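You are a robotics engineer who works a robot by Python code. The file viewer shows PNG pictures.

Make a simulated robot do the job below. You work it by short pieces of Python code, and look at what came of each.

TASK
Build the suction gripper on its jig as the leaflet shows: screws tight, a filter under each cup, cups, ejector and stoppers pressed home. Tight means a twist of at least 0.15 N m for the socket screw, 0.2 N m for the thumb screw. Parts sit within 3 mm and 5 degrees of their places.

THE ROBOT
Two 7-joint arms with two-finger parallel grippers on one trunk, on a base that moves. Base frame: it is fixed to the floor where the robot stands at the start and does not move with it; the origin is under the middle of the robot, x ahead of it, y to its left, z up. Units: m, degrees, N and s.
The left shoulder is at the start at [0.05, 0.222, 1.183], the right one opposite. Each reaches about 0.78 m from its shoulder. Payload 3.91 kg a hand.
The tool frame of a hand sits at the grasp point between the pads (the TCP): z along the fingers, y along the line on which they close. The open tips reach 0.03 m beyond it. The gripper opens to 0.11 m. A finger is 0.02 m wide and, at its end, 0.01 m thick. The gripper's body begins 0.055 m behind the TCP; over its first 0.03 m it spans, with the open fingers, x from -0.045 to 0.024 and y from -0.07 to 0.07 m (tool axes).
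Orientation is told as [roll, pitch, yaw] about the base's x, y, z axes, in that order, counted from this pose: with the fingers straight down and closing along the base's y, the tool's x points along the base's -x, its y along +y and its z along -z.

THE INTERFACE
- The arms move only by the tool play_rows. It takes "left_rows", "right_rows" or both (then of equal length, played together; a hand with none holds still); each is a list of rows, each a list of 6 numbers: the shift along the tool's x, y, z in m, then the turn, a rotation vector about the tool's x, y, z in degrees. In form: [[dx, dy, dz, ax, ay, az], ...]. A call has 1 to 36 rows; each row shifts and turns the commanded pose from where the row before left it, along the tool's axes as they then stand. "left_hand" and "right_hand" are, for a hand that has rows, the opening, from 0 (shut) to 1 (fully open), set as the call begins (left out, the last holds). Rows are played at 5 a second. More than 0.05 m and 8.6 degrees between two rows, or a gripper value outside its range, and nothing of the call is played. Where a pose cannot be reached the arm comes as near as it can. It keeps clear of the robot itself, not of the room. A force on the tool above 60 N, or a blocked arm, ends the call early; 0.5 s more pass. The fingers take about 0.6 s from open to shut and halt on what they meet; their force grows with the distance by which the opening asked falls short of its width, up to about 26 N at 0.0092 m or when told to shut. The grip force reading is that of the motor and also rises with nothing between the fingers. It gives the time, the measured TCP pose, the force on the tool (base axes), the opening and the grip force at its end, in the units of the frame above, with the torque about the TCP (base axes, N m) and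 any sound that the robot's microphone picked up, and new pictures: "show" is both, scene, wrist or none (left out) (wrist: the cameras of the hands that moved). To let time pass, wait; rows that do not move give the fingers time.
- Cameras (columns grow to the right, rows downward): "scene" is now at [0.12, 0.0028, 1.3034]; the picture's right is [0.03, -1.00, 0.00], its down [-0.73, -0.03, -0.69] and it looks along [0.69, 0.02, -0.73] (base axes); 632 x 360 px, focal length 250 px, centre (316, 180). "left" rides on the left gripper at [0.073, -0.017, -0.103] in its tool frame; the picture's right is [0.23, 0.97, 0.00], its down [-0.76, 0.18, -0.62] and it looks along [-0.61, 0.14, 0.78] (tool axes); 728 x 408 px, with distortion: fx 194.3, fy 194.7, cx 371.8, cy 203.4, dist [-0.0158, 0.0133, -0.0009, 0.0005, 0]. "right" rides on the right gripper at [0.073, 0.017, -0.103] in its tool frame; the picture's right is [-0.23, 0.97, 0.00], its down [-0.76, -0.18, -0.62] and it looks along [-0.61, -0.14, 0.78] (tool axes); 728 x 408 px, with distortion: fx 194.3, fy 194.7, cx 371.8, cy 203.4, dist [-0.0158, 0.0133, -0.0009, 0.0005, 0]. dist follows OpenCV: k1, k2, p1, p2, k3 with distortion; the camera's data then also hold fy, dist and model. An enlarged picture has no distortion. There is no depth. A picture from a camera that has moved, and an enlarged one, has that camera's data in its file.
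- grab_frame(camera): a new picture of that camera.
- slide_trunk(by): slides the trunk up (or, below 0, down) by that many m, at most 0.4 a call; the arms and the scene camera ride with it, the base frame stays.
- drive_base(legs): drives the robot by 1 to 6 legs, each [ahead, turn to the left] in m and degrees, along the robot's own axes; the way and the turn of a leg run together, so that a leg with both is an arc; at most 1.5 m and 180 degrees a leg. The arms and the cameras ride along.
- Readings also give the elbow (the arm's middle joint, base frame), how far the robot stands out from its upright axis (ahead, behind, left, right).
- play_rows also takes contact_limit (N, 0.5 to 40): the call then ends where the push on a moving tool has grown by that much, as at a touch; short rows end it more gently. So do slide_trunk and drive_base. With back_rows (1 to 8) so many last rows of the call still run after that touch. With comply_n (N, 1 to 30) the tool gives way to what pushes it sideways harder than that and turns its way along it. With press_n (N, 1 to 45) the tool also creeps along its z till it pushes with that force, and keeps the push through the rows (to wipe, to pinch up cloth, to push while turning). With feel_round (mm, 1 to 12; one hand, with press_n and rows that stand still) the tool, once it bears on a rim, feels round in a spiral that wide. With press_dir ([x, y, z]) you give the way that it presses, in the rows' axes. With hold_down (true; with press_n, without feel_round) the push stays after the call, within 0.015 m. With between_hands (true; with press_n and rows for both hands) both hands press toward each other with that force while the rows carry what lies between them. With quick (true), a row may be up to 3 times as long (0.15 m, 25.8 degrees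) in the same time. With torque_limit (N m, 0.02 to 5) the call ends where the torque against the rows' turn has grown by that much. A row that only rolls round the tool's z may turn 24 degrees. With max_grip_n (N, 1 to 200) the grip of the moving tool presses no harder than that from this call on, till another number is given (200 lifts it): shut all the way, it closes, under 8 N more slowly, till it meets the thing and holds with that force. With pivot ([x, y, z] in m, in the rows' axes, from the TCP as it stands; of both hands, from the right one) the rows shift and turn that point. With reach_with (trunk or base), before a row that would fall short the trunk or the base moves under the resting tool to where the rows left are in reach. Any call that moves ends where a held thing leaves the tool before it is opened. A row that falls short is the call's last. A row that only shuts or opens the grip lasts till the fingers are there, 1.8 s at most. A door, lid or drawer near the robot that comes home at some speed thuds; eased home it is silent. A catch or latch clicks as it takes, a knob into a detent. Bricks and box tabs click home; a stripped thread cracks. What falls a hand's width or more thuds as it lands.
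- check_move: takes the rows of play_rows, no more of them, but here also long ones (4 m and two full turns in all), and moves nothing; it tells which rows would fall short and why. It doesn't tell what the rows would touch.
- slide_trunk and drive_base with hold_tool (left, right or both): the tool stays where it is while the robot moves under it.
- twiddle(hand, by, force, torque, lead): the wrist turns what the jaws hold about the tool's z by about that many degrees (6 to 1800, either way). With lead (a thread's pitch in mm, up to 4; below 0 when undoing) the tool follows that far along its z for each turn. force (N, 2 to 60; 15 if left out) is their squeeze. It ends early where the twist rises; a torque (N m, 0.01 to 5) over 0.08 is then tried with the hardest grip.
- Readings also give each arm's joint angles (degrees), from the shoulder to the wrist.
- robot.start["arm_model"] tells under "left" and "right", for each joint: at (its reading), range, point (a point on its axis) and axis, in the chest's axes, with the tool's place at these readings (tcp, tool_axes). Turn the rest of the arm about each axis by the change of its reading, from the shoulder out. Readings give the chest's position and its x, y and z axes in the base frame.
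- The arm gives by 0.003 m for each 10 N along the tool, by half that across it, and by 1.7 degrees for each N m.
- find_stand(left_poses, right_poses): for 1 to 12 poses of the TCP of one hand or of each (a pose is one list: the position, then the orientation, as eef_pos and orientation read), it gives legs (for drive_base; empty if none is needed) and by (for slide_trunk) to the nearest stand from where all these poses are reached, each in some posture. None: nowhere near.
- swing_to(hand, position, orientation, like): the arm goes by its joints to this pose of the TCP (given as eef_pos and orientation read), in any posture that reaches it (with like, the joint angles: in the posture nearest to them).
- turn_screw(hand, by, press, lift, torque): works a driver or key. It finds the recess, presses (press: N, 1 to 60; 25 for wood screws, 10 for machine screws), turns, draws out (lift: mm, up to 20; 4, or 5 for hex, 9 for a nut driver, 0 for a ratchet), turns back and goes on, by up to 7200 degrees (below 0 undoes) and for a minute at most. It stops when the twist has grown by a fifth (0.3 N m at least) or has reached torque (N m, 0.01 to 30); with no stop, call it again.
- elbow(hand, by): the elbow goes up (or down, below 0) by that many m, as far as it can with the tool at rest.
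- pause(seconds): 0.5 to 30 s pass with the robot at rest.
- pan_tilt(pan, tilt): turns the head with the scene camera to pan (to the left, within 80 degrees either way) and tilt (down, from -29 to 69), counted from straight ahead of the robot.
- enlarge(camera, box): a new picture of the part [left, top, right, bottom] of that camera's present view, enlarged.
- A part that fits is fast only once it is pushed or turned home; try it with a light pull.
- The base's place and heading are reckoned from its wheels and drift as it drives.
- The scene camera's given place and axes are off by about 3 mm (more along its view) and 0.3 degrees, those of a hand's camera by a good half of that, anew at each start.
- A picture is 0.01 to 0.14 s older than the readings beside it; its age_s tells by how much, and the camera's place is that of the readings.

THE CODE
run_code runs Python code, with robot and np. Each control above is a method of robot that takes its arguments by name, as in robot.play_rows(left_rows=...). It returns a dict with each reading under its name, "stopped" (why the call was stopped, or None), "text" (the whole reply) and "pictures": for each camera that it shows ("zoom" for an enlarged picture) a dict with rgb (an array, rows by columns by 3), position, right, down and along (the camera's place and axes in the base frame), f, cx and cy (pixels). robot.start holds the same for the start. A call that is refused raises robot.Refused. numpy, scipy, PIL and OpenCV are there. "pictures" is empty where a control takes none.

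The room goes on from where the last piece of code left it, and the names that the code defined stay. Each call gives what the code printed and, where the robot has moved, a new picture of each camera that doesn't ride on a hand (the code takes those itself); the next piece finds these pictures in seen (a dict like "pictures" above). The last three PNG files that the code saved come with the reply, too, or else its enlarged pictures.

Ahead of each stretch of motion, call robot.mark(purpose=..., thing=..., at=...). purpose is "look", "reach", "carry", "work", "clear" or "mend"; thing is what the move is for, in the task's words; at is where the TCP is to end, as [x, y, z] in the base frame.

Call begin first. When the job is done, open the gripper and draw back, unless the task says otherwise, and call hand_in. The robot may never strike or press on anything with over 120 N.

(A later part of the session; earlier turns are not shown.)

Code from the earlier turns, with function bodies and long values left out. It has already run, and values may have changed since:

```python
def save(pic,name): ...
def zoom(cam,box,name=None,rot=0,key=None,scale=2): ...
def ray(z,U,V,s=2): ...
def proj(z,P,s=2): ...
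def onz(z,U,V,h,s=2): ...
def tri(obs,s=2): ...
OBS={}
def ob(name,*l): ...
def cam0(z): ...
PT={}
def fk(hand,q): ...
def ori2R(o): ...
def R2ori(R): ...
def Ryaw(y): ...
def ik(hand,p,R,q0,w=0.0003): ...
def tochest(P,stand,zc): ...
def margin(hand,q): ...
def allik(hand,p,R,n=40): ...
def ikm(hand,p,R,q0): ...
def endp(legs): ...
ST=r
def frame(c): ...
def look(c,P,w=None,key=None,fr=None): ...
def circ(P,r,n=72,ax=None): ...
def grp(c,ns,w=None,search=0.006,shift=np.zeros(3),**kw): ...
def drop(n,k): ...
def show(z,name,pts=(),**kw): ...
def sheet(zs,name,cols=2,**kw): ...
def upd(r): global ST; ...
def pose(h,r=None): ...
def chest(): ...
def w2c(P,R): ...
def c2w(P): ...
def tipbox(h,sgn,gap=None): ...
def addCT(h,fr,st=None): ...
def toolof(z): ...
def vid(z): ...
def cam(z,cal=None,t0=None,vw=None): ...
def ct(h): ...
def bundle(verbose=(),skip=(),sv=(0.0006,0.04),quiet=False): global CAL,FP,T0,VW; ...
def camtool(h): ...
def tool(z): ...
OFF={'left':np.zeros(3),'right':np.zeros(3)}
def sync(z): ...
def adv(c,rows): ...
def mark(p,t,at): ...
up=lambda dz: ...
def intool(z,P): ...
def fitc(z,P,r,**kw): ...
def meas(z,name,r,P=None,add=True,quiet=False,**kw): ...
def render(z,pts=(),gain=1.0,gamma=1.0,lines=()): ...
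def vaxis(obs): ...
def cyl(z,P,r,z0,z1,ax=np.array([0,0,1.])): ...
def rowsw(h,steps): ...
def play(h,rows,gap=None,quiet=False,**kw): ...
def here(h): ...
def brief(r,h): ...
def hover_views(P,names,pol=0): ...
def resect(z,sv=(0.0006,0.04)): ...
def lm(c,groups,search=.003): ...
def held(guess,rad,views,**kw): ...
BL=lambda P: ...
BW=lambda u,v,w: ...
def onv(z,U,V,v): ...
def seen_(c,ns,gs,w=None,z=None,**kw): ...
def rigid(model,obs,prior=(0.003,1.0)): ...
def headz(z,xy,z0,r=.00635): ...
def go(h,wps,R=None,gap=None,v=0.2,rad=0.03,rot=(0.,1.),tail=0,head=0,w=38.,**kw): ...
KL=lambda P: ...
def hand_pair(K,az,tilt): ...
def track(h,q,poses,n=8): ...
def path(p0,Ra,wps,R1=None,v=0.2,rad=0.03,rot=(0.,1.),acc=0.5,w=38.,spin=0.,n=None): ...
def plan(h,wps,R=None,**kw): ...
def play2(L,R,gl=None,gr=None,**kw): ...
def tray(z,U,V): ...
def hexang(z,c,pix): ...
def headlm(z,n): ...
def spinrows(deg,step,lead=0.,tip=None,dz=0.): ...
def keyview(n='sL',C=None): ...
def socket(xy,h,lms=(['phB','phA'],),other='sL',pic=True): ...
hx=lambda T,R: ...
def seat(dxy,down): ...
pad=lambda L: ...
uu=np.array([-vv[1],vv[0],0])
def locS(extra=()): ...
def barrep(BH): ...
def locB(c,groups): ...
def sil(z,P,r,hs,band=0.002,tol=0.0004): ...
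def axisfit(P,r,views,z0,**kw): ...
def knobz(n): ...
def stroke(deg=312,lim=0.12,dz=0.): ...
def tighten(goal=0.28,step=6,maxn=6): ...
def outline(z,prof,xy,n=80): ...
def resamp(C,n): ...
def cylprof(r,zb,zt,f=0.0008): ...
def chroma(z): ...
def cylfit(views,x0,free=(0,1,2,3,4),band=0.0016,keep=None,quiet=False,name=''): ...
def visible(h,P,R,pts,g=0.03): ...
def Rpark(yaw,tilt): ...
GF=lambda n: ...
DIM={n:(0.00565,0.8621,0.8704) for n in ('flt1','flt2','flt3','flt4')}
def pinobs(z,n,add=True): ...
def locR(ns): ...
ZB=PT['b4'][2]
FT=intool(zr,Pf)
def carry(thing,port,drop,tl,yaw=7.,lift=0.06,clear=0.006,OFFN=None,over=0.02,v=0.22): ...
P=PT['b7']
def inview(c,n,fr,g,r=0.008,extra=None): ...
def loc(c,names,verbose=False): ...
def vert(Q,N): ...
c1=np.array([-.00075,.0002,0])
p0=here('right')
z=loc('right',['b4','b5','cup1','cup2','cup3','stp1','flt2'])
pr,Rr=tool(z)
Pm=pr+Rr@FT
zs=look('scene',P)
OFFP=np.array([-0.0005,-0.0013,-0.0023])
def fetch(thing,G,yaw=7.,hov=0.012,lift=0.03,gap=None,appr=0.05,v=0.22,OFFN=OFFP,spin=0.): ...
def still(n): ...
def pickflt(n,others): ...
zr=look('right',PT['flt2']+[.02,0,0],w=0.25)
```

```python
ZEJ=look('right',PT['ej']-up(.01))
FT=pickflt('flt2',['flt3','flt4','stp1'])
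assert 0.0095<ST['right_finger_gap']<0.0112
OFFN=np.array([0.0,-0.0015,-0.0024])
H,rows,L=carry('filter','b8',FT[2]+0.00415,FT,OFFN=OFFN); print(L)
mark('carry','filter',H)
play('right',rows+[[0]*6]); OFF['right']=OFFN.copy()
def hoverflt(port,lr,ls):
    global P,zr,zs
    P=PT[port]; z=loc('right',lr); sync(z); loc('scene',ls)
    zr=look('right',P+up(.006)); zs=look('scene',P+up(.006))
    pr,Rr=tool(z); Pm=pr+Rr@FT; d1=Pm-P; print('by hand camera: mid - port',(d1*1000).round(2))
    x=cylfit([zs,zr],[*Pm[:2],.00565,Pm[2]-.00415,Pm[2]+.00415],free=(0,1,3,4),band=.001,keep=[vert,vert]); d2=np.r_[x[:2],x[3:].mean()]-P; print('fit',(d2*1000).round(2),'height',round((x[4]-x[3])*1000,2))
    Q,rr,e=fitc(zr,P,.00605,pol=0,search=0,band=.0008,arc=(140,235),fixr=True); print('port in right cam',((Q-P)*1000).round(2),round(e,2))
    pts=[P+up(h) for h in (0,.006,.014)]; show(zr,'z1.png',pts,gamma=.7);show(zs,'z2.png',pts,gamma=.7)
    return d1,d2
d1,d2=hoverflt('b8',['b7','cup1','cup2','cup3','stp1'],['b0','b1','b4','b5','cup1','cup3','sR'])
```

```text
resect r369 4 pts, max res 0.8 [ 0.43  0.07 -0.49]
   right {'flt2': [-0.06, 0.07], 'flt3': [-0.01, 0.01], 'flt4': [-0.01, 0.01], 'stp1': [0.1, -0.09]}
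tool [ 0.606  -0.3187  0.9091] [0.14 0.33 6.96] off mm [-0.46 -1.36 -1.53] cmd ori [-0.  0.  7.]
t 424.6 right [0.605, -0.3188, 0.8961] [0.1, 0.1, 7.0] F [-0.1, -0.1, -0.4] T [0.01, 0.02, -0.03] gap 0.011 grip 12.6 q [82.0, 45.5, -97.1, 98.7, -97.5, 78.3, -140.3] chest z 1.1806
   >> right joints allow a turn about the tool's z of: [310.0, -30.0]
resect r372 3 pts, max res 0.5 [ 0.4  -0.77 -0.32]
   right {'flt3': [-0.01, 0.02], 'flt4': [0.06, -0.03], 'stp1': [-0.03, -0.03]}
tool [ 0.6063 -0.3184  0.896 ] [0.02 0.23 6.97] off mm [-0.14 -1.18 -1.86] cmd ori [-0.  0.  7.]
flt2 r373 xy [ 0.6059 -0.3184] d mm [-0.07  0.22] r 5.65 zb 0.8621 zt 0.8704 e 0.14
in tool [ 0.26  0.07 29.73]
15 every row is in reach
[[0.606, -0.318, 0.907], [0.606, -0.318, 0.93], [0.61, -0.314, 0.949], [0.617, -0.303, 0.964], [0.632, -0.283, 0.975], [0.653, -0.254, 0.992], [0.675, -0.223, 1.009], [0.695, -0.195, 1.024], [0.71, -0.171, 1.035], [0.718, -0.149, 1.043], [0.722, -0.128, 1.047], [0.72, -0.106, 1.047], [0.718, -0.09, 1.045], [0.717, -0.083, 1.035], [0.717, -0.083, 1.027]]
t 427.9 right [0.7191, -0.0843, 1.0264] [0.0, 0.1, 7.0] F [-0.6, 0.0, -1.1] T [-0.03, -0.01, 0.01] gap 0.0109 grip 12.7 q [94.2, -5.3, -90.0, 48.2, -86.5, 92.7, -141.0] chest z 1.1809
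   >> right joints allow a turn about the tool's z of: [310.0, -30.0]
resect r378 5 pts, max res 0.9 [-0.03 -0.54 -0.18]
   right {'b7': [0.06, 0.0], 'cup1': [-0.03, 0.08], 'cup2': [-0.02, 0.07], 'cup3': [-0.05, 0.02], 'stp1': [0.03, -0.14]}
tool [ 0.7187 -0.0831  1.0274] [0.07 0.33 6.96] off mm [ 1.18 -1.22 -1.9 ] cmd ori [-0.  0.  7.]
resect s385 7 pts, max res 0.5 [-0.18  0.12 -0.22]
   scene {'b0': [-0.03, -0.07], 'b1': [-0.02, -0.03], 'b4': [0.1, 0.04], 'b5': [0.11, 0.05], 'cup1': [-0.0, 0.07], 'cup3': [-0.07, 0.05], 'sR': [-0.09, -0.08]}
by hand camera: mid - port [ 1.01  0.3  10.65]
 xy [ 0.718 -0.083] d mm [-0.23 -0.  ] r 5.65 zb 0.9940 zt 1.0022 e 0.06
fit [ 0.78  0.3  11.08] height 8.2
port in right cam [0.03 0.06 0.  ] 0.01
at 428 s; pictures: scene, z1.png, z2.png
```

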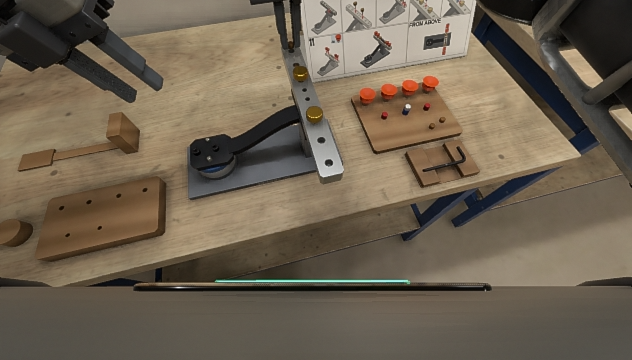

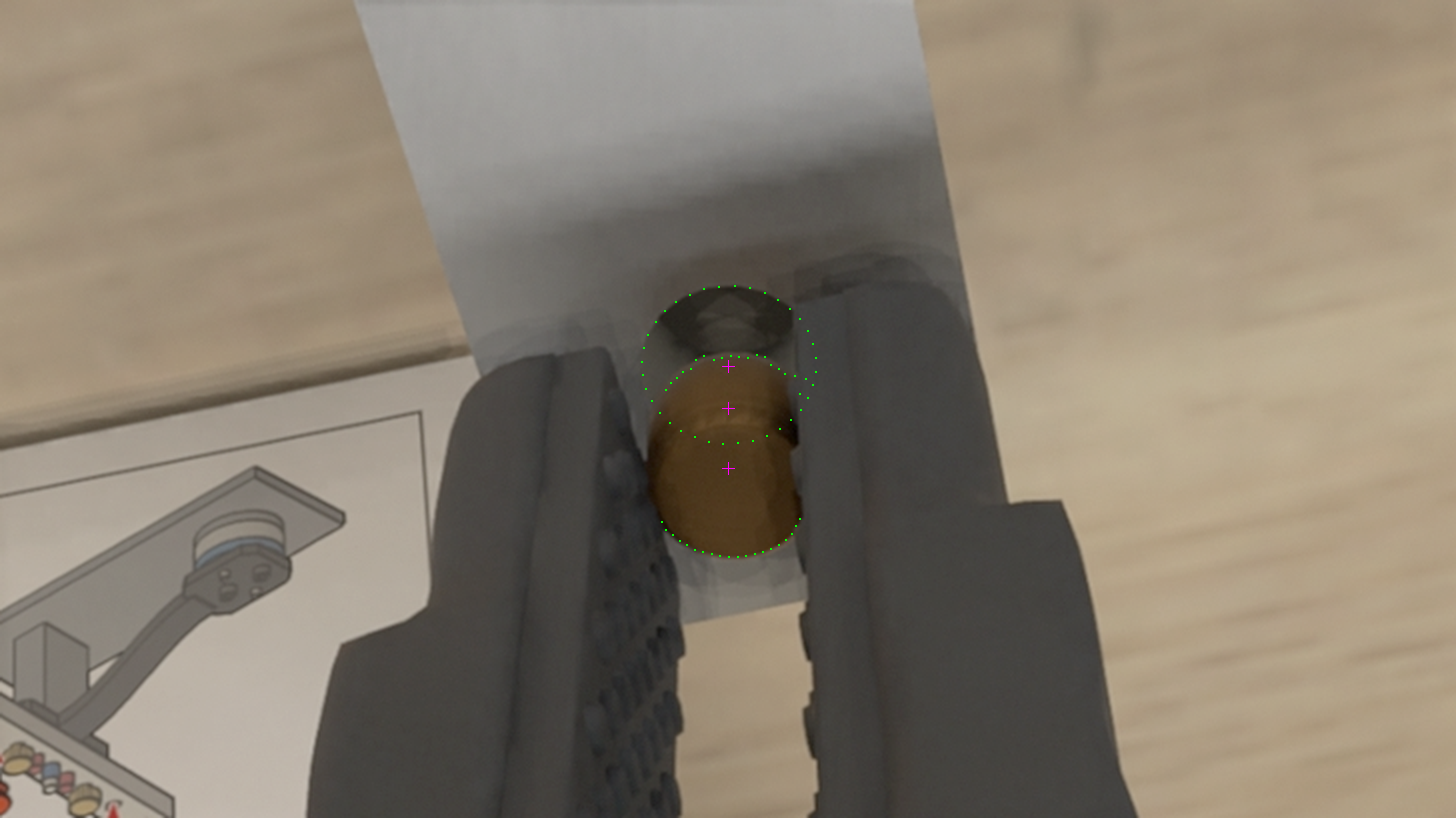

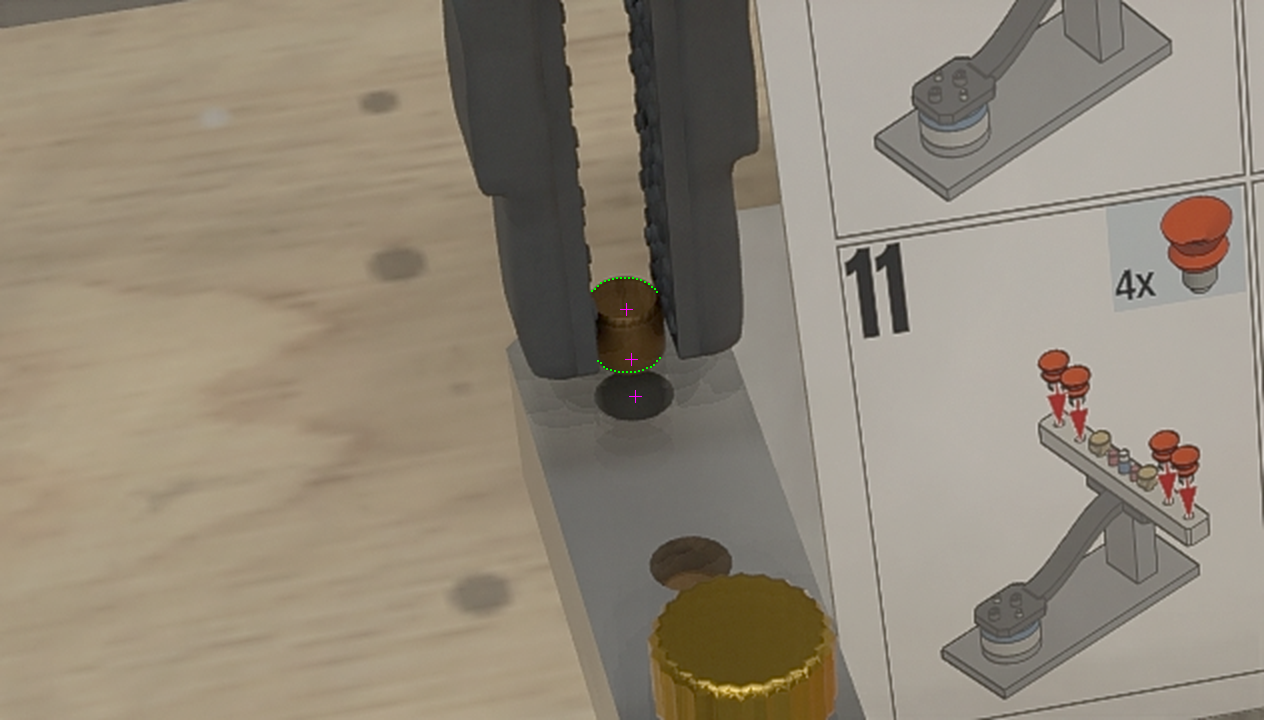

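```python
def dropflt(d,lr):
    c1=np.r_[-d[:2],0]; p0=here('right'); D=p0[2]-0.030-ZB-0.0009
    mark('carry','filter',p0+c1+up(-D))
    r=play('right',rowsw('right',[c1+up(-.3*D),up(-.27*D),up(-.23*D),up(-.2*D)]),contact_limit=3)
    z=loc('right',lr); sync(z); pr,Rr=tool(z); e=pr+Rr@FT-P; print('mid - port',(e*1000).round(2))
    zr=look('right',P); zs=look('scene',P)
    x=cylfit([zr],[*(P+e)[:2],.00565,P[2]+e[2]-.00415,P[2]+e[2]+.00415],free=(0,1),band=.001,keep=[lambda Q,N:N[:,1]>.5]); print('top edge moved by',((x[:2]-(P+e)[:2])*1000).round(2))
    show(zr,'z2.png',[P],gamma=.7)
    assert not r['stopped'] and e[2]<0.002 and np.linalg.norm(e[:2])<0.0008 and np.linalg.norm(x[:2]-(P+e)[:2])<0.0007
    mark('clear','filter',here('right')); play('right',[[0]*6],gap=0.0185)
    zr=look('right',P); show(zr,'z1.png',[P],gamma=.6)
dropflt((d1+d2)/2+[.0001,0,0],['b7','cup1','cup2','cup3','stp1'])
```

```text
t 429.0 right [0.7163, -0.083, 1.0185] [0.1, 0.1, 6.9] F [-0.1, 0.3, -0.9] T [0.02, -0.02, -0.03] gap 0.0109 grip 12.5 q [93.3, -4.8, -90.4, 49.3, -86.9, 91.7, -140.4] chest z 1.1809
   >> right joints allow a turn about the tool's z of: [310.0, -30.0]
resect r392 5 pts, max res 0.7 [0.05 0.22 0.35]
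   right {'b7': [-0.03, 0.01], 'cup1': [0.03, 0.07], 'cup2': [-0.01, 0.04], 'cup3': [-0.05, -0.03], 'stp1': [0.04, -0.09]}
tool [ 0.7172 -0.0832  1.0186] [0.12 0.22 6.94] off mm [ 0.69 -1.04 -1.23] cmd ori [-0.  0.  7.]
mid - port [-0.42  0.21  1.83]
 xy [ 0.7167 -0.0832] d mm [-0.06 -0.14] r 5.65 zb 0.9847 zt 0.9930 e 0.03
top edge moved by [-0.06 -0.14]
t 429.6 right [0.7163, -0.083, 1.0183] [0.1, 0.1, 7.0] F [0.5, 0.1, -0.2] T [0.0, -0.02, 0.0] gap 0.0184 grip 0.0 q [93.3, -4.8, -90.4, 49.3, -86.9, 91.7, -140.4] chest z 1.1809
   >> right joints allow a turn about the tool's z of: [310.0, -30.0]
at 430 s; pictures: scene, z2.png, z1.png
```

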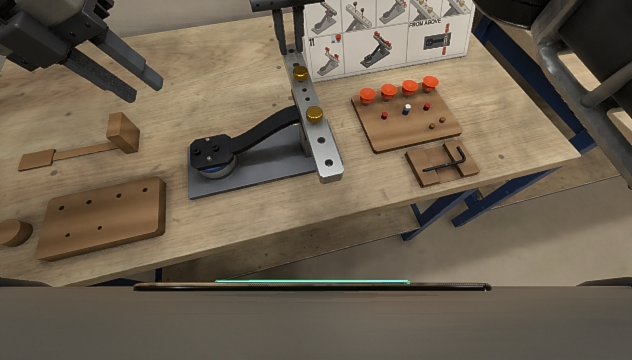

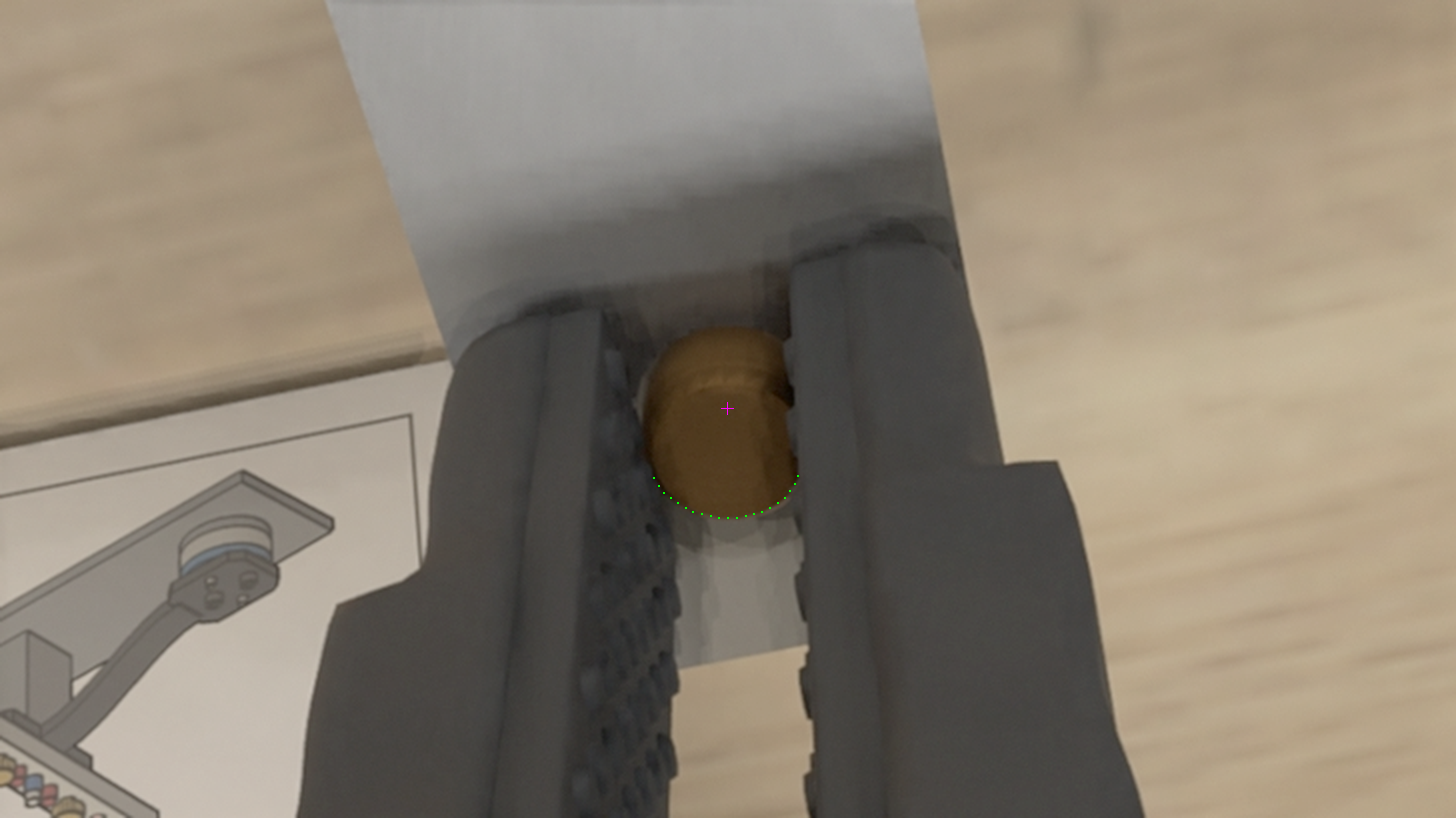

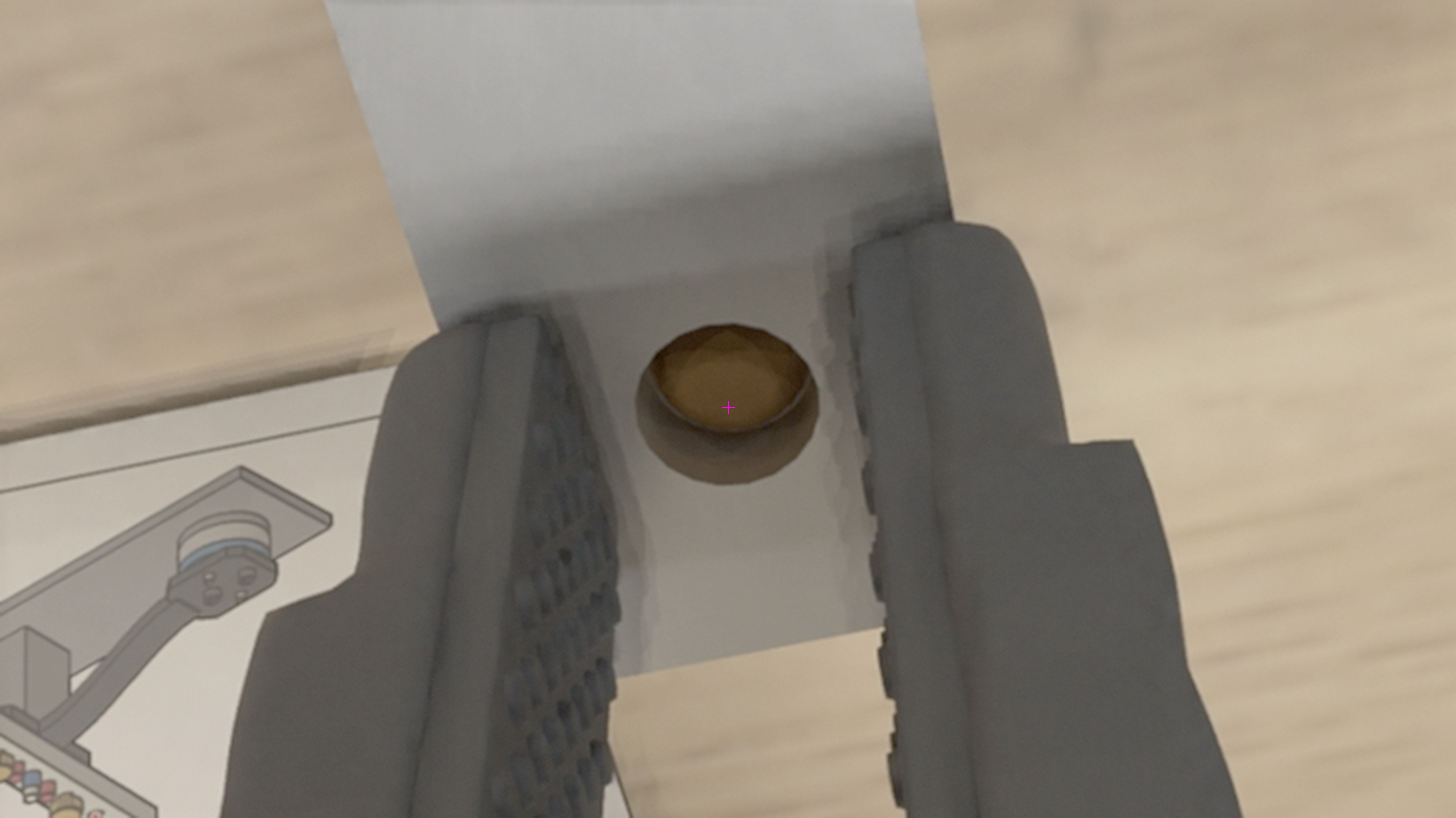

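```python
loc('scene',['b0','b1','cup1','cup2','cup3','cup4','stp1','sR']); loc('right',['b7','b8','cup1','cup2','cup3','cup4','stp1'])
a=look('scene',PT['stp2']-up(.006)); b=look('right',PT['stp2']-up(.006))
x=cylfit([a,b],[*PT['stp2'][:2],.0063,.8615,.8735],free=(0,1),name='stp2'); PT['stp2']=np.r_[x[:2],0.8675]; OBS['stp2']=[]
a=look('scene',PT['ej']-up(.01)); b=look('right',PT['ej']-up(.01))
lower=lambda z:(lambda Q,N:(N@(lambda d:d/np.linalg.norm(d))(proj(z,PT['ej']-up(.02))-proj(z,PT['ej']))>-.1))
upper=lambda z:(lambda Q,N:(N@(lambda d:d/np.linalg.norm(d))(proj(z,PT['ej']-up(.02))-proj(z,PT['ej']))<0.05))
V=[a,b,ZEJ]; e0=(PT['stp1']+PT['stp2'])/2
xb=cylfit(V,[*e0[:2],.0068,.8615,.8755],free=(0,1,2,3),keep=[lower(z) for z in V],name='ej body')
xt=cylfit(V,[*e0[:2],.0057,.877,.8835],free=(0,1,2,4),keep=[upper(z) for z in V],name='ej top')
show(a,'z1.png',[np.r_[xb[:2],h] for h in (.862,.875,.8835)],gamma=.8)
still('flt3')
fetch('filter',GF('flt3'),OFFN=np.array([-0.0004,-0.0013,-0.0019]))
zr=look('right',PT['flt3']+[.02,0,0],w=0.25); show(zr,'z2.png',[PT[n] for n in 'flt3 flt4 stp1 stp2 ej'.split()],gamma=.8)
```

```text
resect s403 8 pts, max res 1.1 [-0.25  0.04 -0.23]
   scene {'b0': [-0.02, -0.06], 'b1': [0.02, -0.02], 'cup1': [0.02, 0.06], 'cup2': [-0.02, 0.02], 'cup3': [-0.05, 0.02], 'cup4': [-0.1, 0.02], 'stp1': [0.24, -0.03], 'sR': [-0.07, 0.0]}
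resect r410 7 pts, max res 0.6 [0.06 0.06 0.51]
   right {'b7': [-0.05, -0.03], 'b8': [0.06, 0.04], 'cup1': [-0.03, 0.04], 'cup2': [0.0, 0.06], 'cup3': [-0.04, -0.0], 'cup4': [-0.01, -0.0], 'stp1': [0.05, -0.09]}
stp2 xy [ 0.655 -0.368] d mm [ 0.88 -0.76] r 6.30 zb 0.8615 zt 0.8735 e 0.03
ej body xy [ 0.649  -0.3183] d mm [ 0.05 -0.05] r 6.79 zb 0.8617 zt 0.8755 e 0.06
ej top xy [ 0.6491 -0.3183] d mm [ 0.07 -0.02] r 6.02 zb 0.8770 zt 0.8836 e 0.03
flt3 s415 xy [ 0.6023 -0.3615] d mm [ 0.19 -0.03] r 5.65 zb 0.8621 zt 0.8704 e 0.03
15 every row is in reach
t 432.9 right [0.6023, -0.3614, 0.9083] [0.1, 0.1, 7.0] F [-0.4, 0.8, 0.3] T [0.0, -0.03, 0.01] gap 0.0184 grip 0.0 q [82.0, 51.7, -95.6, 98.6, -96.6, 79.1, -146.8] chest z 1.1851
   >> right joints allow a turn about the tool's z of: [320.0, -20.0]
at 433 s; pictures: scene, z1.png, z2.png
```

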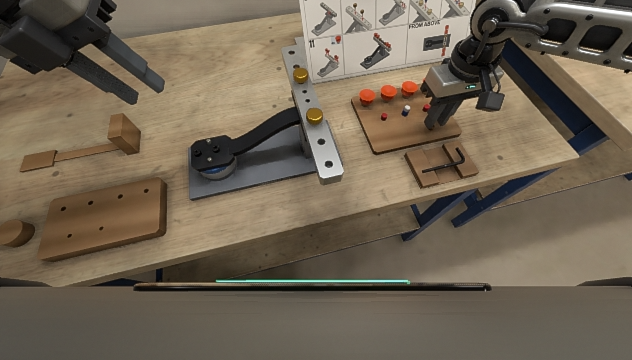

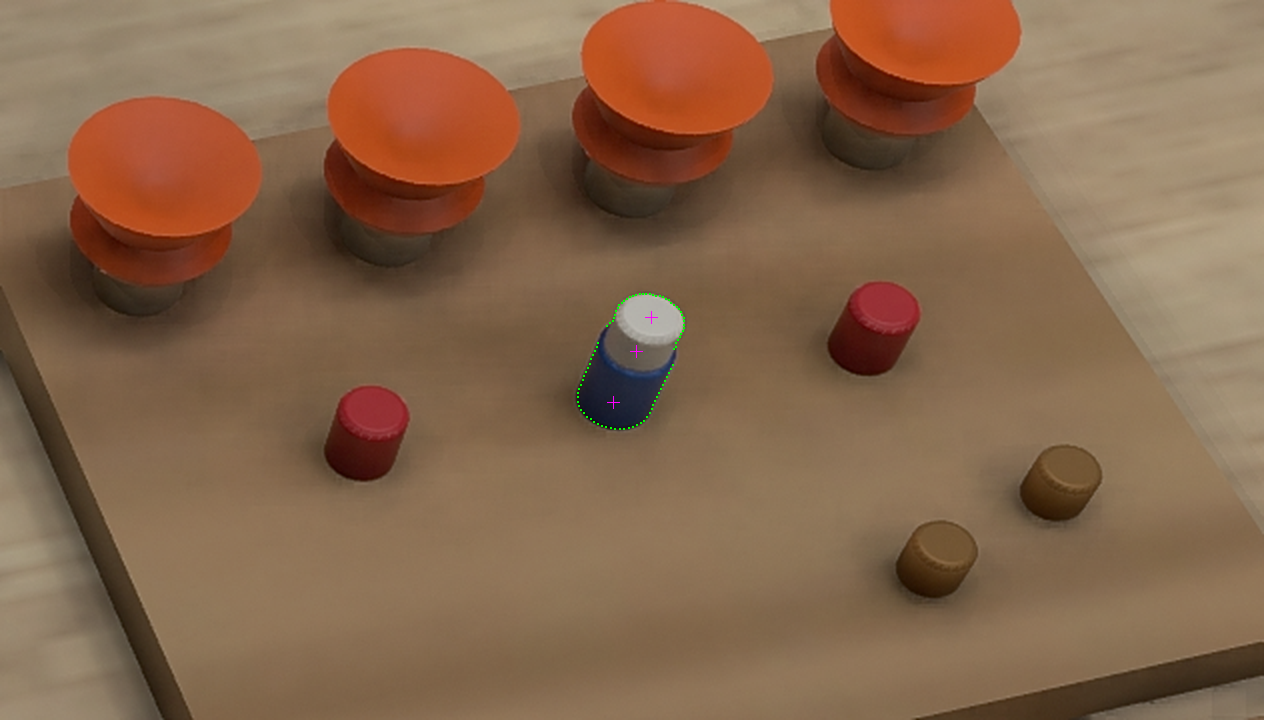

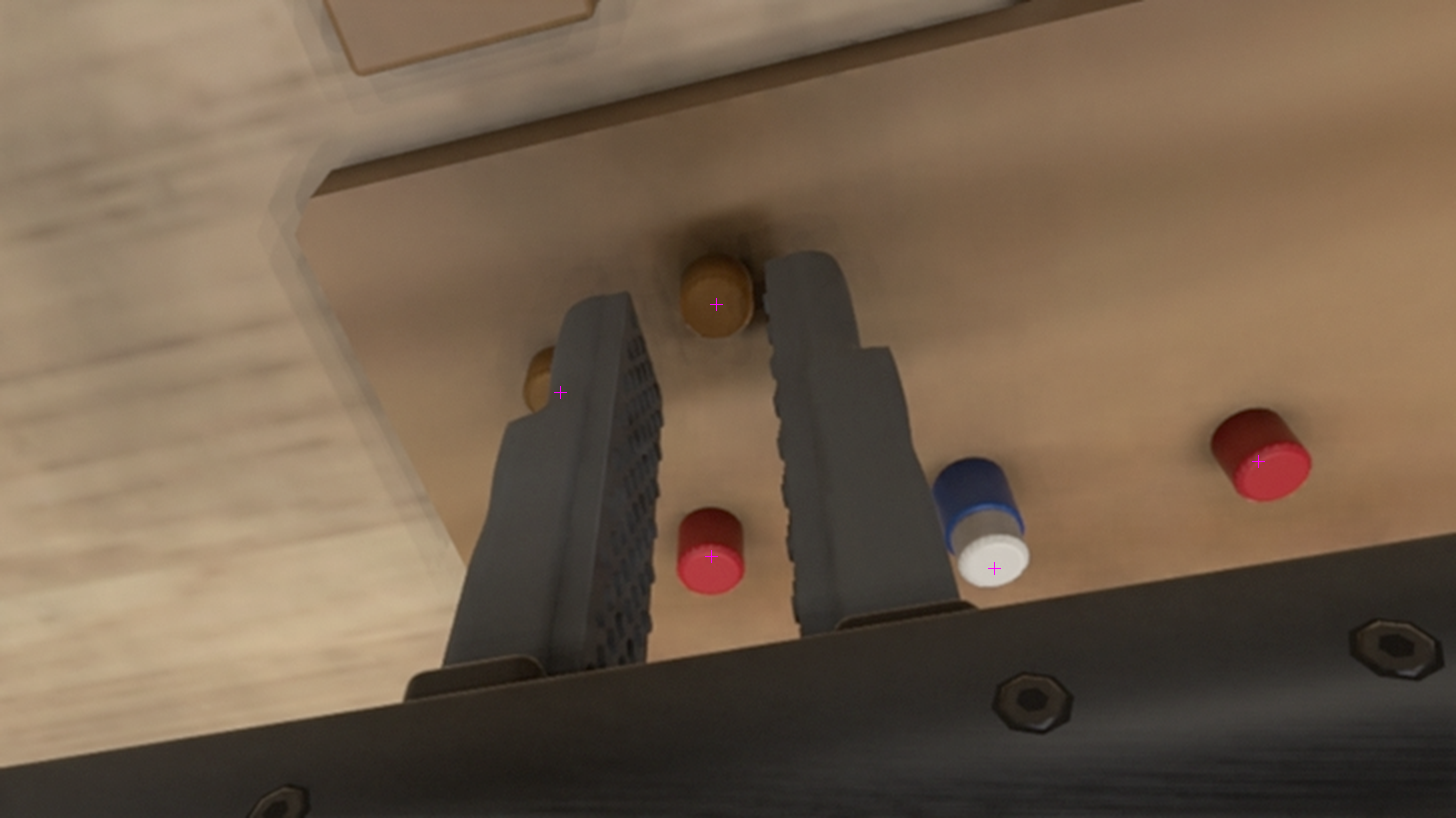

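```python
PT['ej']=np.r_[xb[:2],0.8803]; DIM['ej']=(0.006,0.877,0.8836); OBS['ej']=[]
def pinobs(z,n,add=True):
    x0=np.r_[PT[n][:2],DIM[n]]; keep=None
    if n=='ej':
        d=proj(z,PT[n]-up(.02))-proj(z,PT[n]); d/=np.linalg.norm(d); keep=[lambda Q,N:N@d<0.05]
    x=cylfit([z],x0,free=(0,1),band=.0025 if n!='ej' else .002,name=n+' '+z['key'],keep=keep)
    if add: OBS[n]=[o for o in OBS.get(n,[]) if o[0]!=z['key']]+[(z['key'],*proj(z,np.r_[x[:2],PT[n][2]]))]
    return np.r_[x[:2],PT[n][2]]
FT=pickflt('flt3',['stp1','stp2','ej'])
assert 0.0095<ST['right_finger_gap']<0.0112
OFFN=np.array([-0.0003,-0.0015,-0.0022])
H,rows,L=carry('filter','b1',FT[2]+0.00415,FT,OFFN=OFFN); print(L)
mark('carry','filter',H)
play('right',rows+[[0]*6]); OFF['right']=OFFN.copy()
zf=look('right',PT['b1'],w=9); show(zf,'z3.png',[PT[n] for n in 'b0 b1 b3 b4 b5 flt4 stp1 stp2 ej cup1 cup2 cup3 cup4 sL sR'.split()],gamma=.8)
zs=look('scene',PT['b1']+up(.006)); show(zs,'z2.png',[PT['b1']],gamma=.7)
```

```text
resect r420 4 pts, max res 1.0 [0.07 1.21 0.52]
   right {'flt3': [-0.12, 0.11], 'stp1': [-0.0, -0.01], 'stp2': [0.08, -0.09], 'ej': [0.02, -0.01]}
tool [ 0.602  -0.3623  0.9086] [0.09 0.32 7.  ] off mm [-0.46 -2.05 -1.59] cmd ori [-0.  0.  7.]
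t 434.5 right [0.6012, -0.3599, 0.897] [0.1, 0.1, 6.9] F [-0.3, 0.5, -0.4] T [-0.01, 0.04, -0.03] gap 0.0104 grip 11.3 q [80.6, 51.0, -96.1, 97.8, -97.6, 77.8, -146.6] chest z 1.1851
   >> right joints allow a turn about the tool's z of: [320.0, -20.0]
resect r423 3 pts, max res 4.1 [-0.34  0.47 -0.44]
   right {'stp1': [-0.19, -0.14], 'stp2': [-0.23, 0.05], 'ej': [0.68, 0.13]}
tool [ 0.6024 -0.3604  0.8958] [0.03 0.34 6.96] off mm [-0.15 -0.96 -2.1 ] cmd ori [-0.  0.  7.]
flt3 r424 xy [ 0.6018 -0.3602] d mm [-0.22  1.29] r 5.65 zb 0.8621 zt 0.8704 e 0.11
in tool [ 0.32  0.24 29.54]
14 every row is in reach
[[0.602, -0.36, 0.907], [0.602, -0.36, 0.931], [0.6, -0.355, 0.95], [0.594, -0.342, 0.964], [0.583, -0.319, 0.976], [0.567, -0.285, 0.993], [0.551, -0.251, 1.011], [0.536, -0.216, 1.027], [0.523, -0.185, 1.039], [0.516, -0.157, 1.046], [0.512, -0.132, 1.047], [0.51, -0.115, 1.045], [0.509, -0.109, 1.034], [0.509, -0.108, 1.027]]
t 437.7 right [0.5087, -0.1082, 1.0284] [0.0, 0.1, 6.9] F [-0.2, 0.7, 0.4] T [-0.02, 0.02, 0.01] gap 0.0103 grip 10.5 q [95.8, 18.3, -88.8, 114.2, -83.5, 90.5, -98.5] chest z 1.1847
   >> right joints allow a turn about the tool's z of: [310.0, -70.0]
at 438 s; pictures: scene, z1.png, z3.png, z2.png
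```

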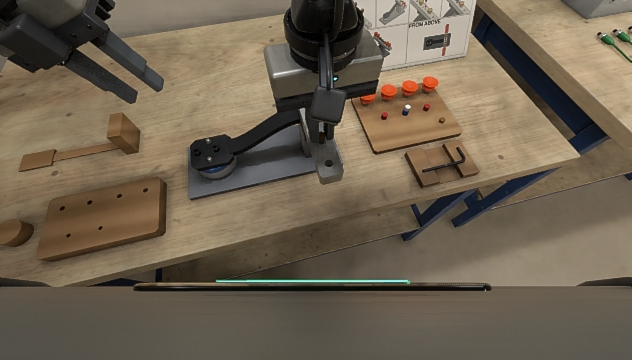

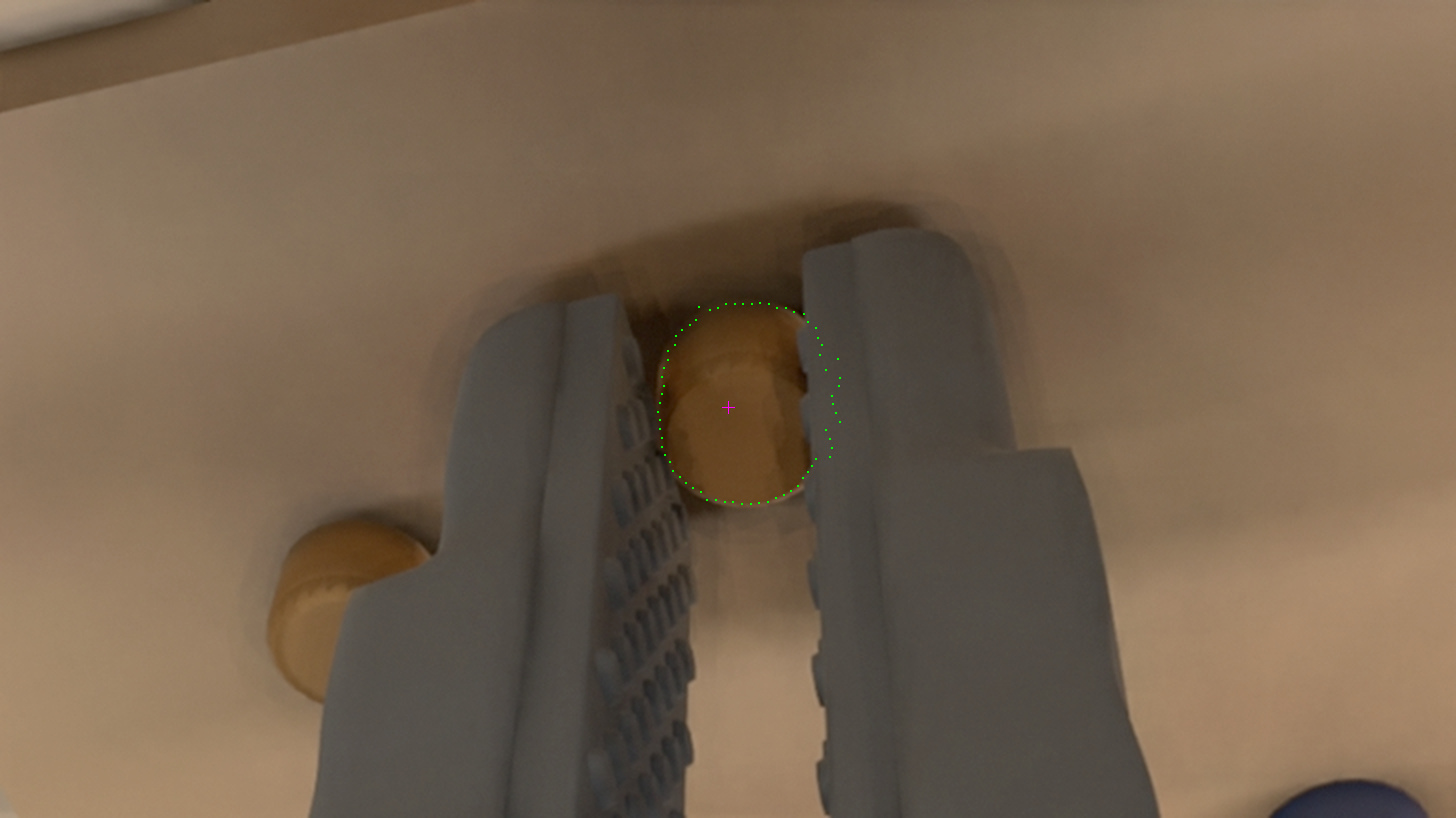

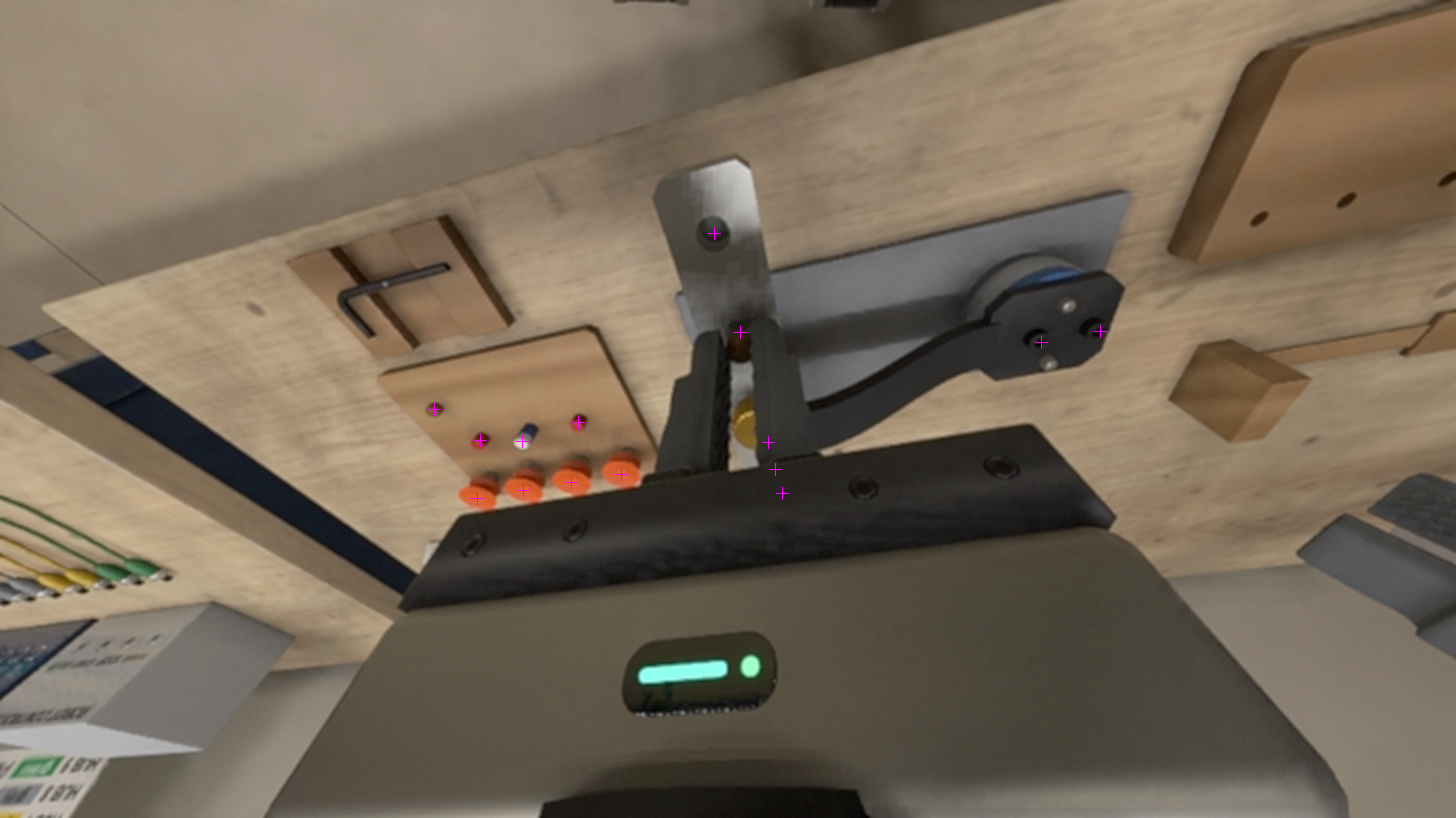

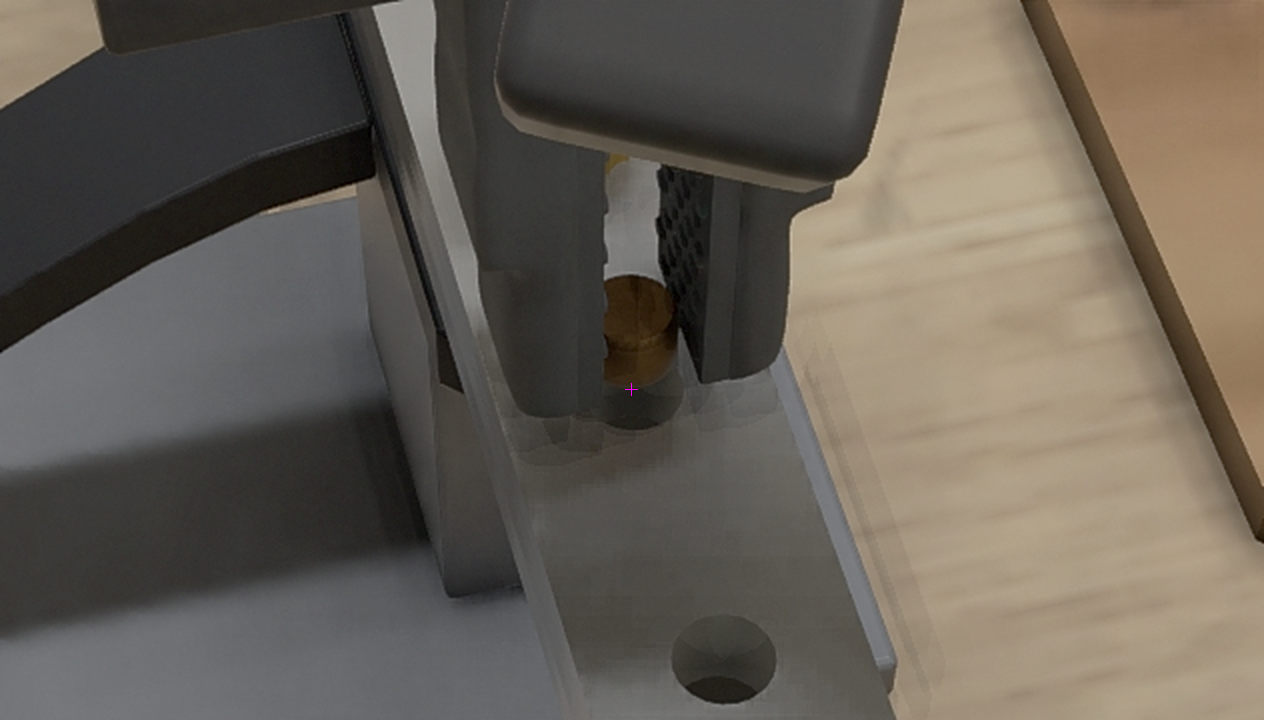

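```python
OBS['ej']=[o for o in OBS['ej'] if o[0]!='r423']
d1,d2=hoverflt('b1',['b0','cup2','cup3','stp1','stp2','sR'],['b0','stp1','stp2','cup3','cup4','sR','phB'])
```

```text
resect r432 6 pts, max res 1.2 [ 0.54 -0.11 -0.49]
   right {'b0': [0.07, -0.07], 'cup2': [-0.15, 0.07], 'cup3': [-0.19, 0.06], 'stp1': [0.23, -0.1], 'stp2': [0.05, 0.02], 'sR': [-0.11, 0.01]}
tool [ 0.5095 -0.1082  1.028 ] [0.04 0.35 6.89] off mm [ 0.03 -0.78 -0.89] cmd ori [-0.  0.  7.]
resect s439 7 pts, max res 1.1 [-0.48  0.08 -0.01]
   scene {'b0': [-0.01, -0.04], 'stp1': [0.19, -0.02], 'stp2': [0.13, 0.02], 'cup3': [-0.06, 0.03], 'cup4': [-0.12, 0.03], 'sR': [-0.21, -0.18], 'phB': [0.08, 0.13]}
by hand camera: mid - port [ 0.15  0.72 11.47]
 xy [ 0.5095 -0.1081] d mm [ 0.59 -0.19] r 5.65 zb 0.9938 zt 1.0015 e 0.04
fit [ 0.74  0.53 10.69] height 7.65
port in right cam [0.03 0.02 0.  ] 0.02
at 438 s; pictures: z1.png, z2.png
```

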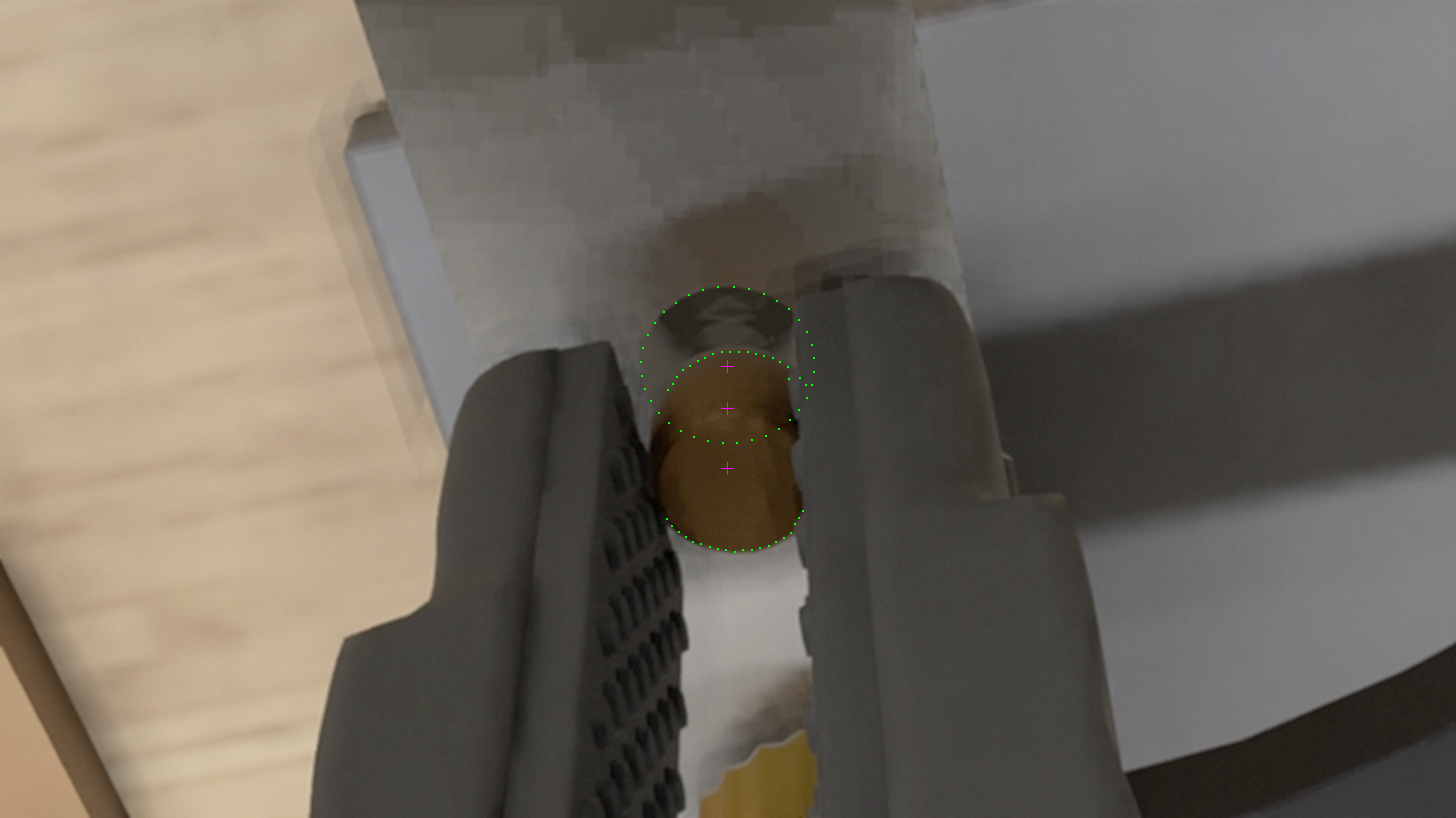

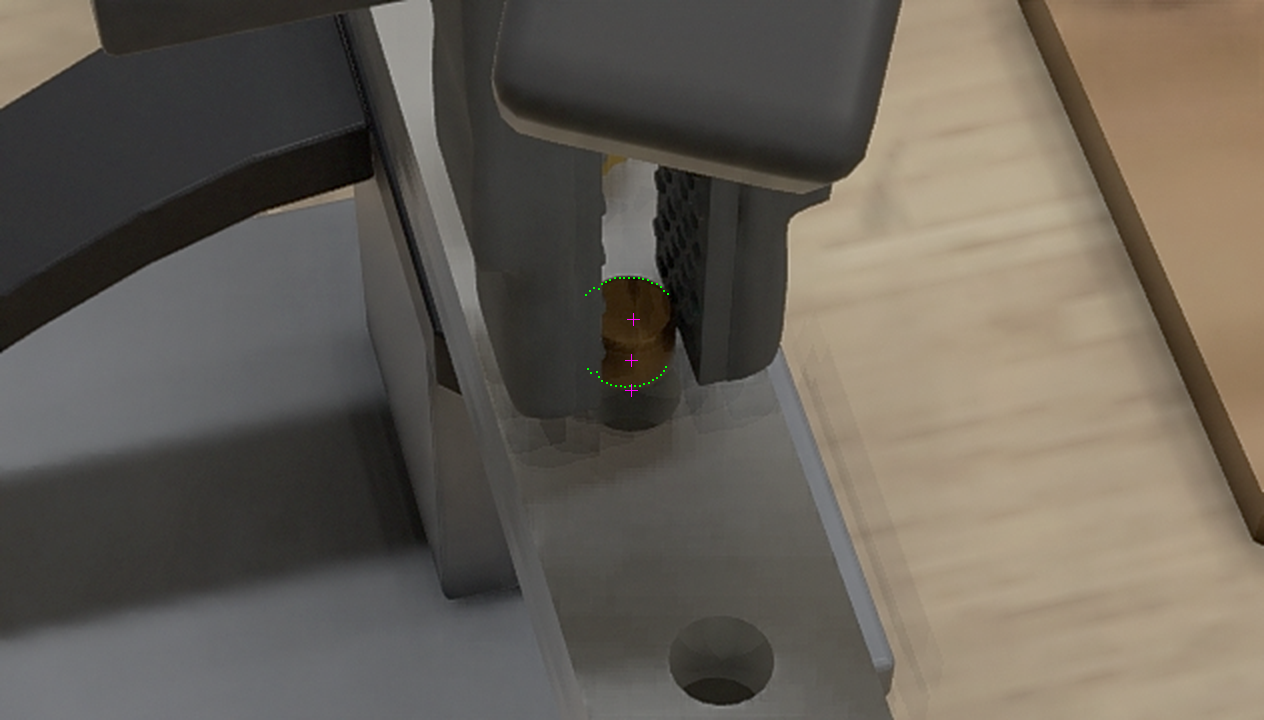

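```python
dropflt(np.array([.00035,.0006,0]),['b0','cup3','stp1','stp2','sR'])
```

```text
t 438.8 right [0.5086, -0.1084, 1.0179] [0.1, 0.1, 6.9] F [-0.5, -0.4, 1.1] T [-0.01, -0.01, 0.01] gap 0.0103 grip 10.4 q [94.8, 18.4, -89.8, 114.6, -84.9, 89.6, -98.4] chest z 1.1847
   >> right joints allow a turn about the tool's z of: [270.0, -70.0]
resect r446 5 pts, max res 0.8 [ 0.1   0.44 -0.48]
   right {'b0': [-0.02, 0.1], 'cup3': [-0.13, 0.13], 'stp1': [0.14, -0.05], 'stp2': [0.09, -0.19], 'sR': [-0.07, -0.11]}
tool [ 0.5091 -0.1089  1.0173] [0.06 0.28 6.87] off mm [ 0.07 -0.91 -1.49] cmd ori [-0.  0.  7.]
mid - port [-0.13  0.    0.77]
 xy [ 0.5086 -0.1088] d mm [-0.09 -0.18] r 5.65 zb 0.9836 zt 0.9919 e 0.03
top edge moved by [-0.09 -0.18]
t 439.4 right [0.5085, -0.1083, 1.0179] [0.1, 0.1, 6.9] F [-0.1, 0.4, -0.5] T [0.0, 0.0, -0.02] gap 0.0183 grip 0.0 q [94.8, 18.4, -89.8, 114.6, -84.9, 89.6, -98.4] chest z 1.1847
   >> right joints allow a turn about the tool's z of: [270.0, -70.0]
at 439 s; pictures: scene, z2.png, z1.png
```

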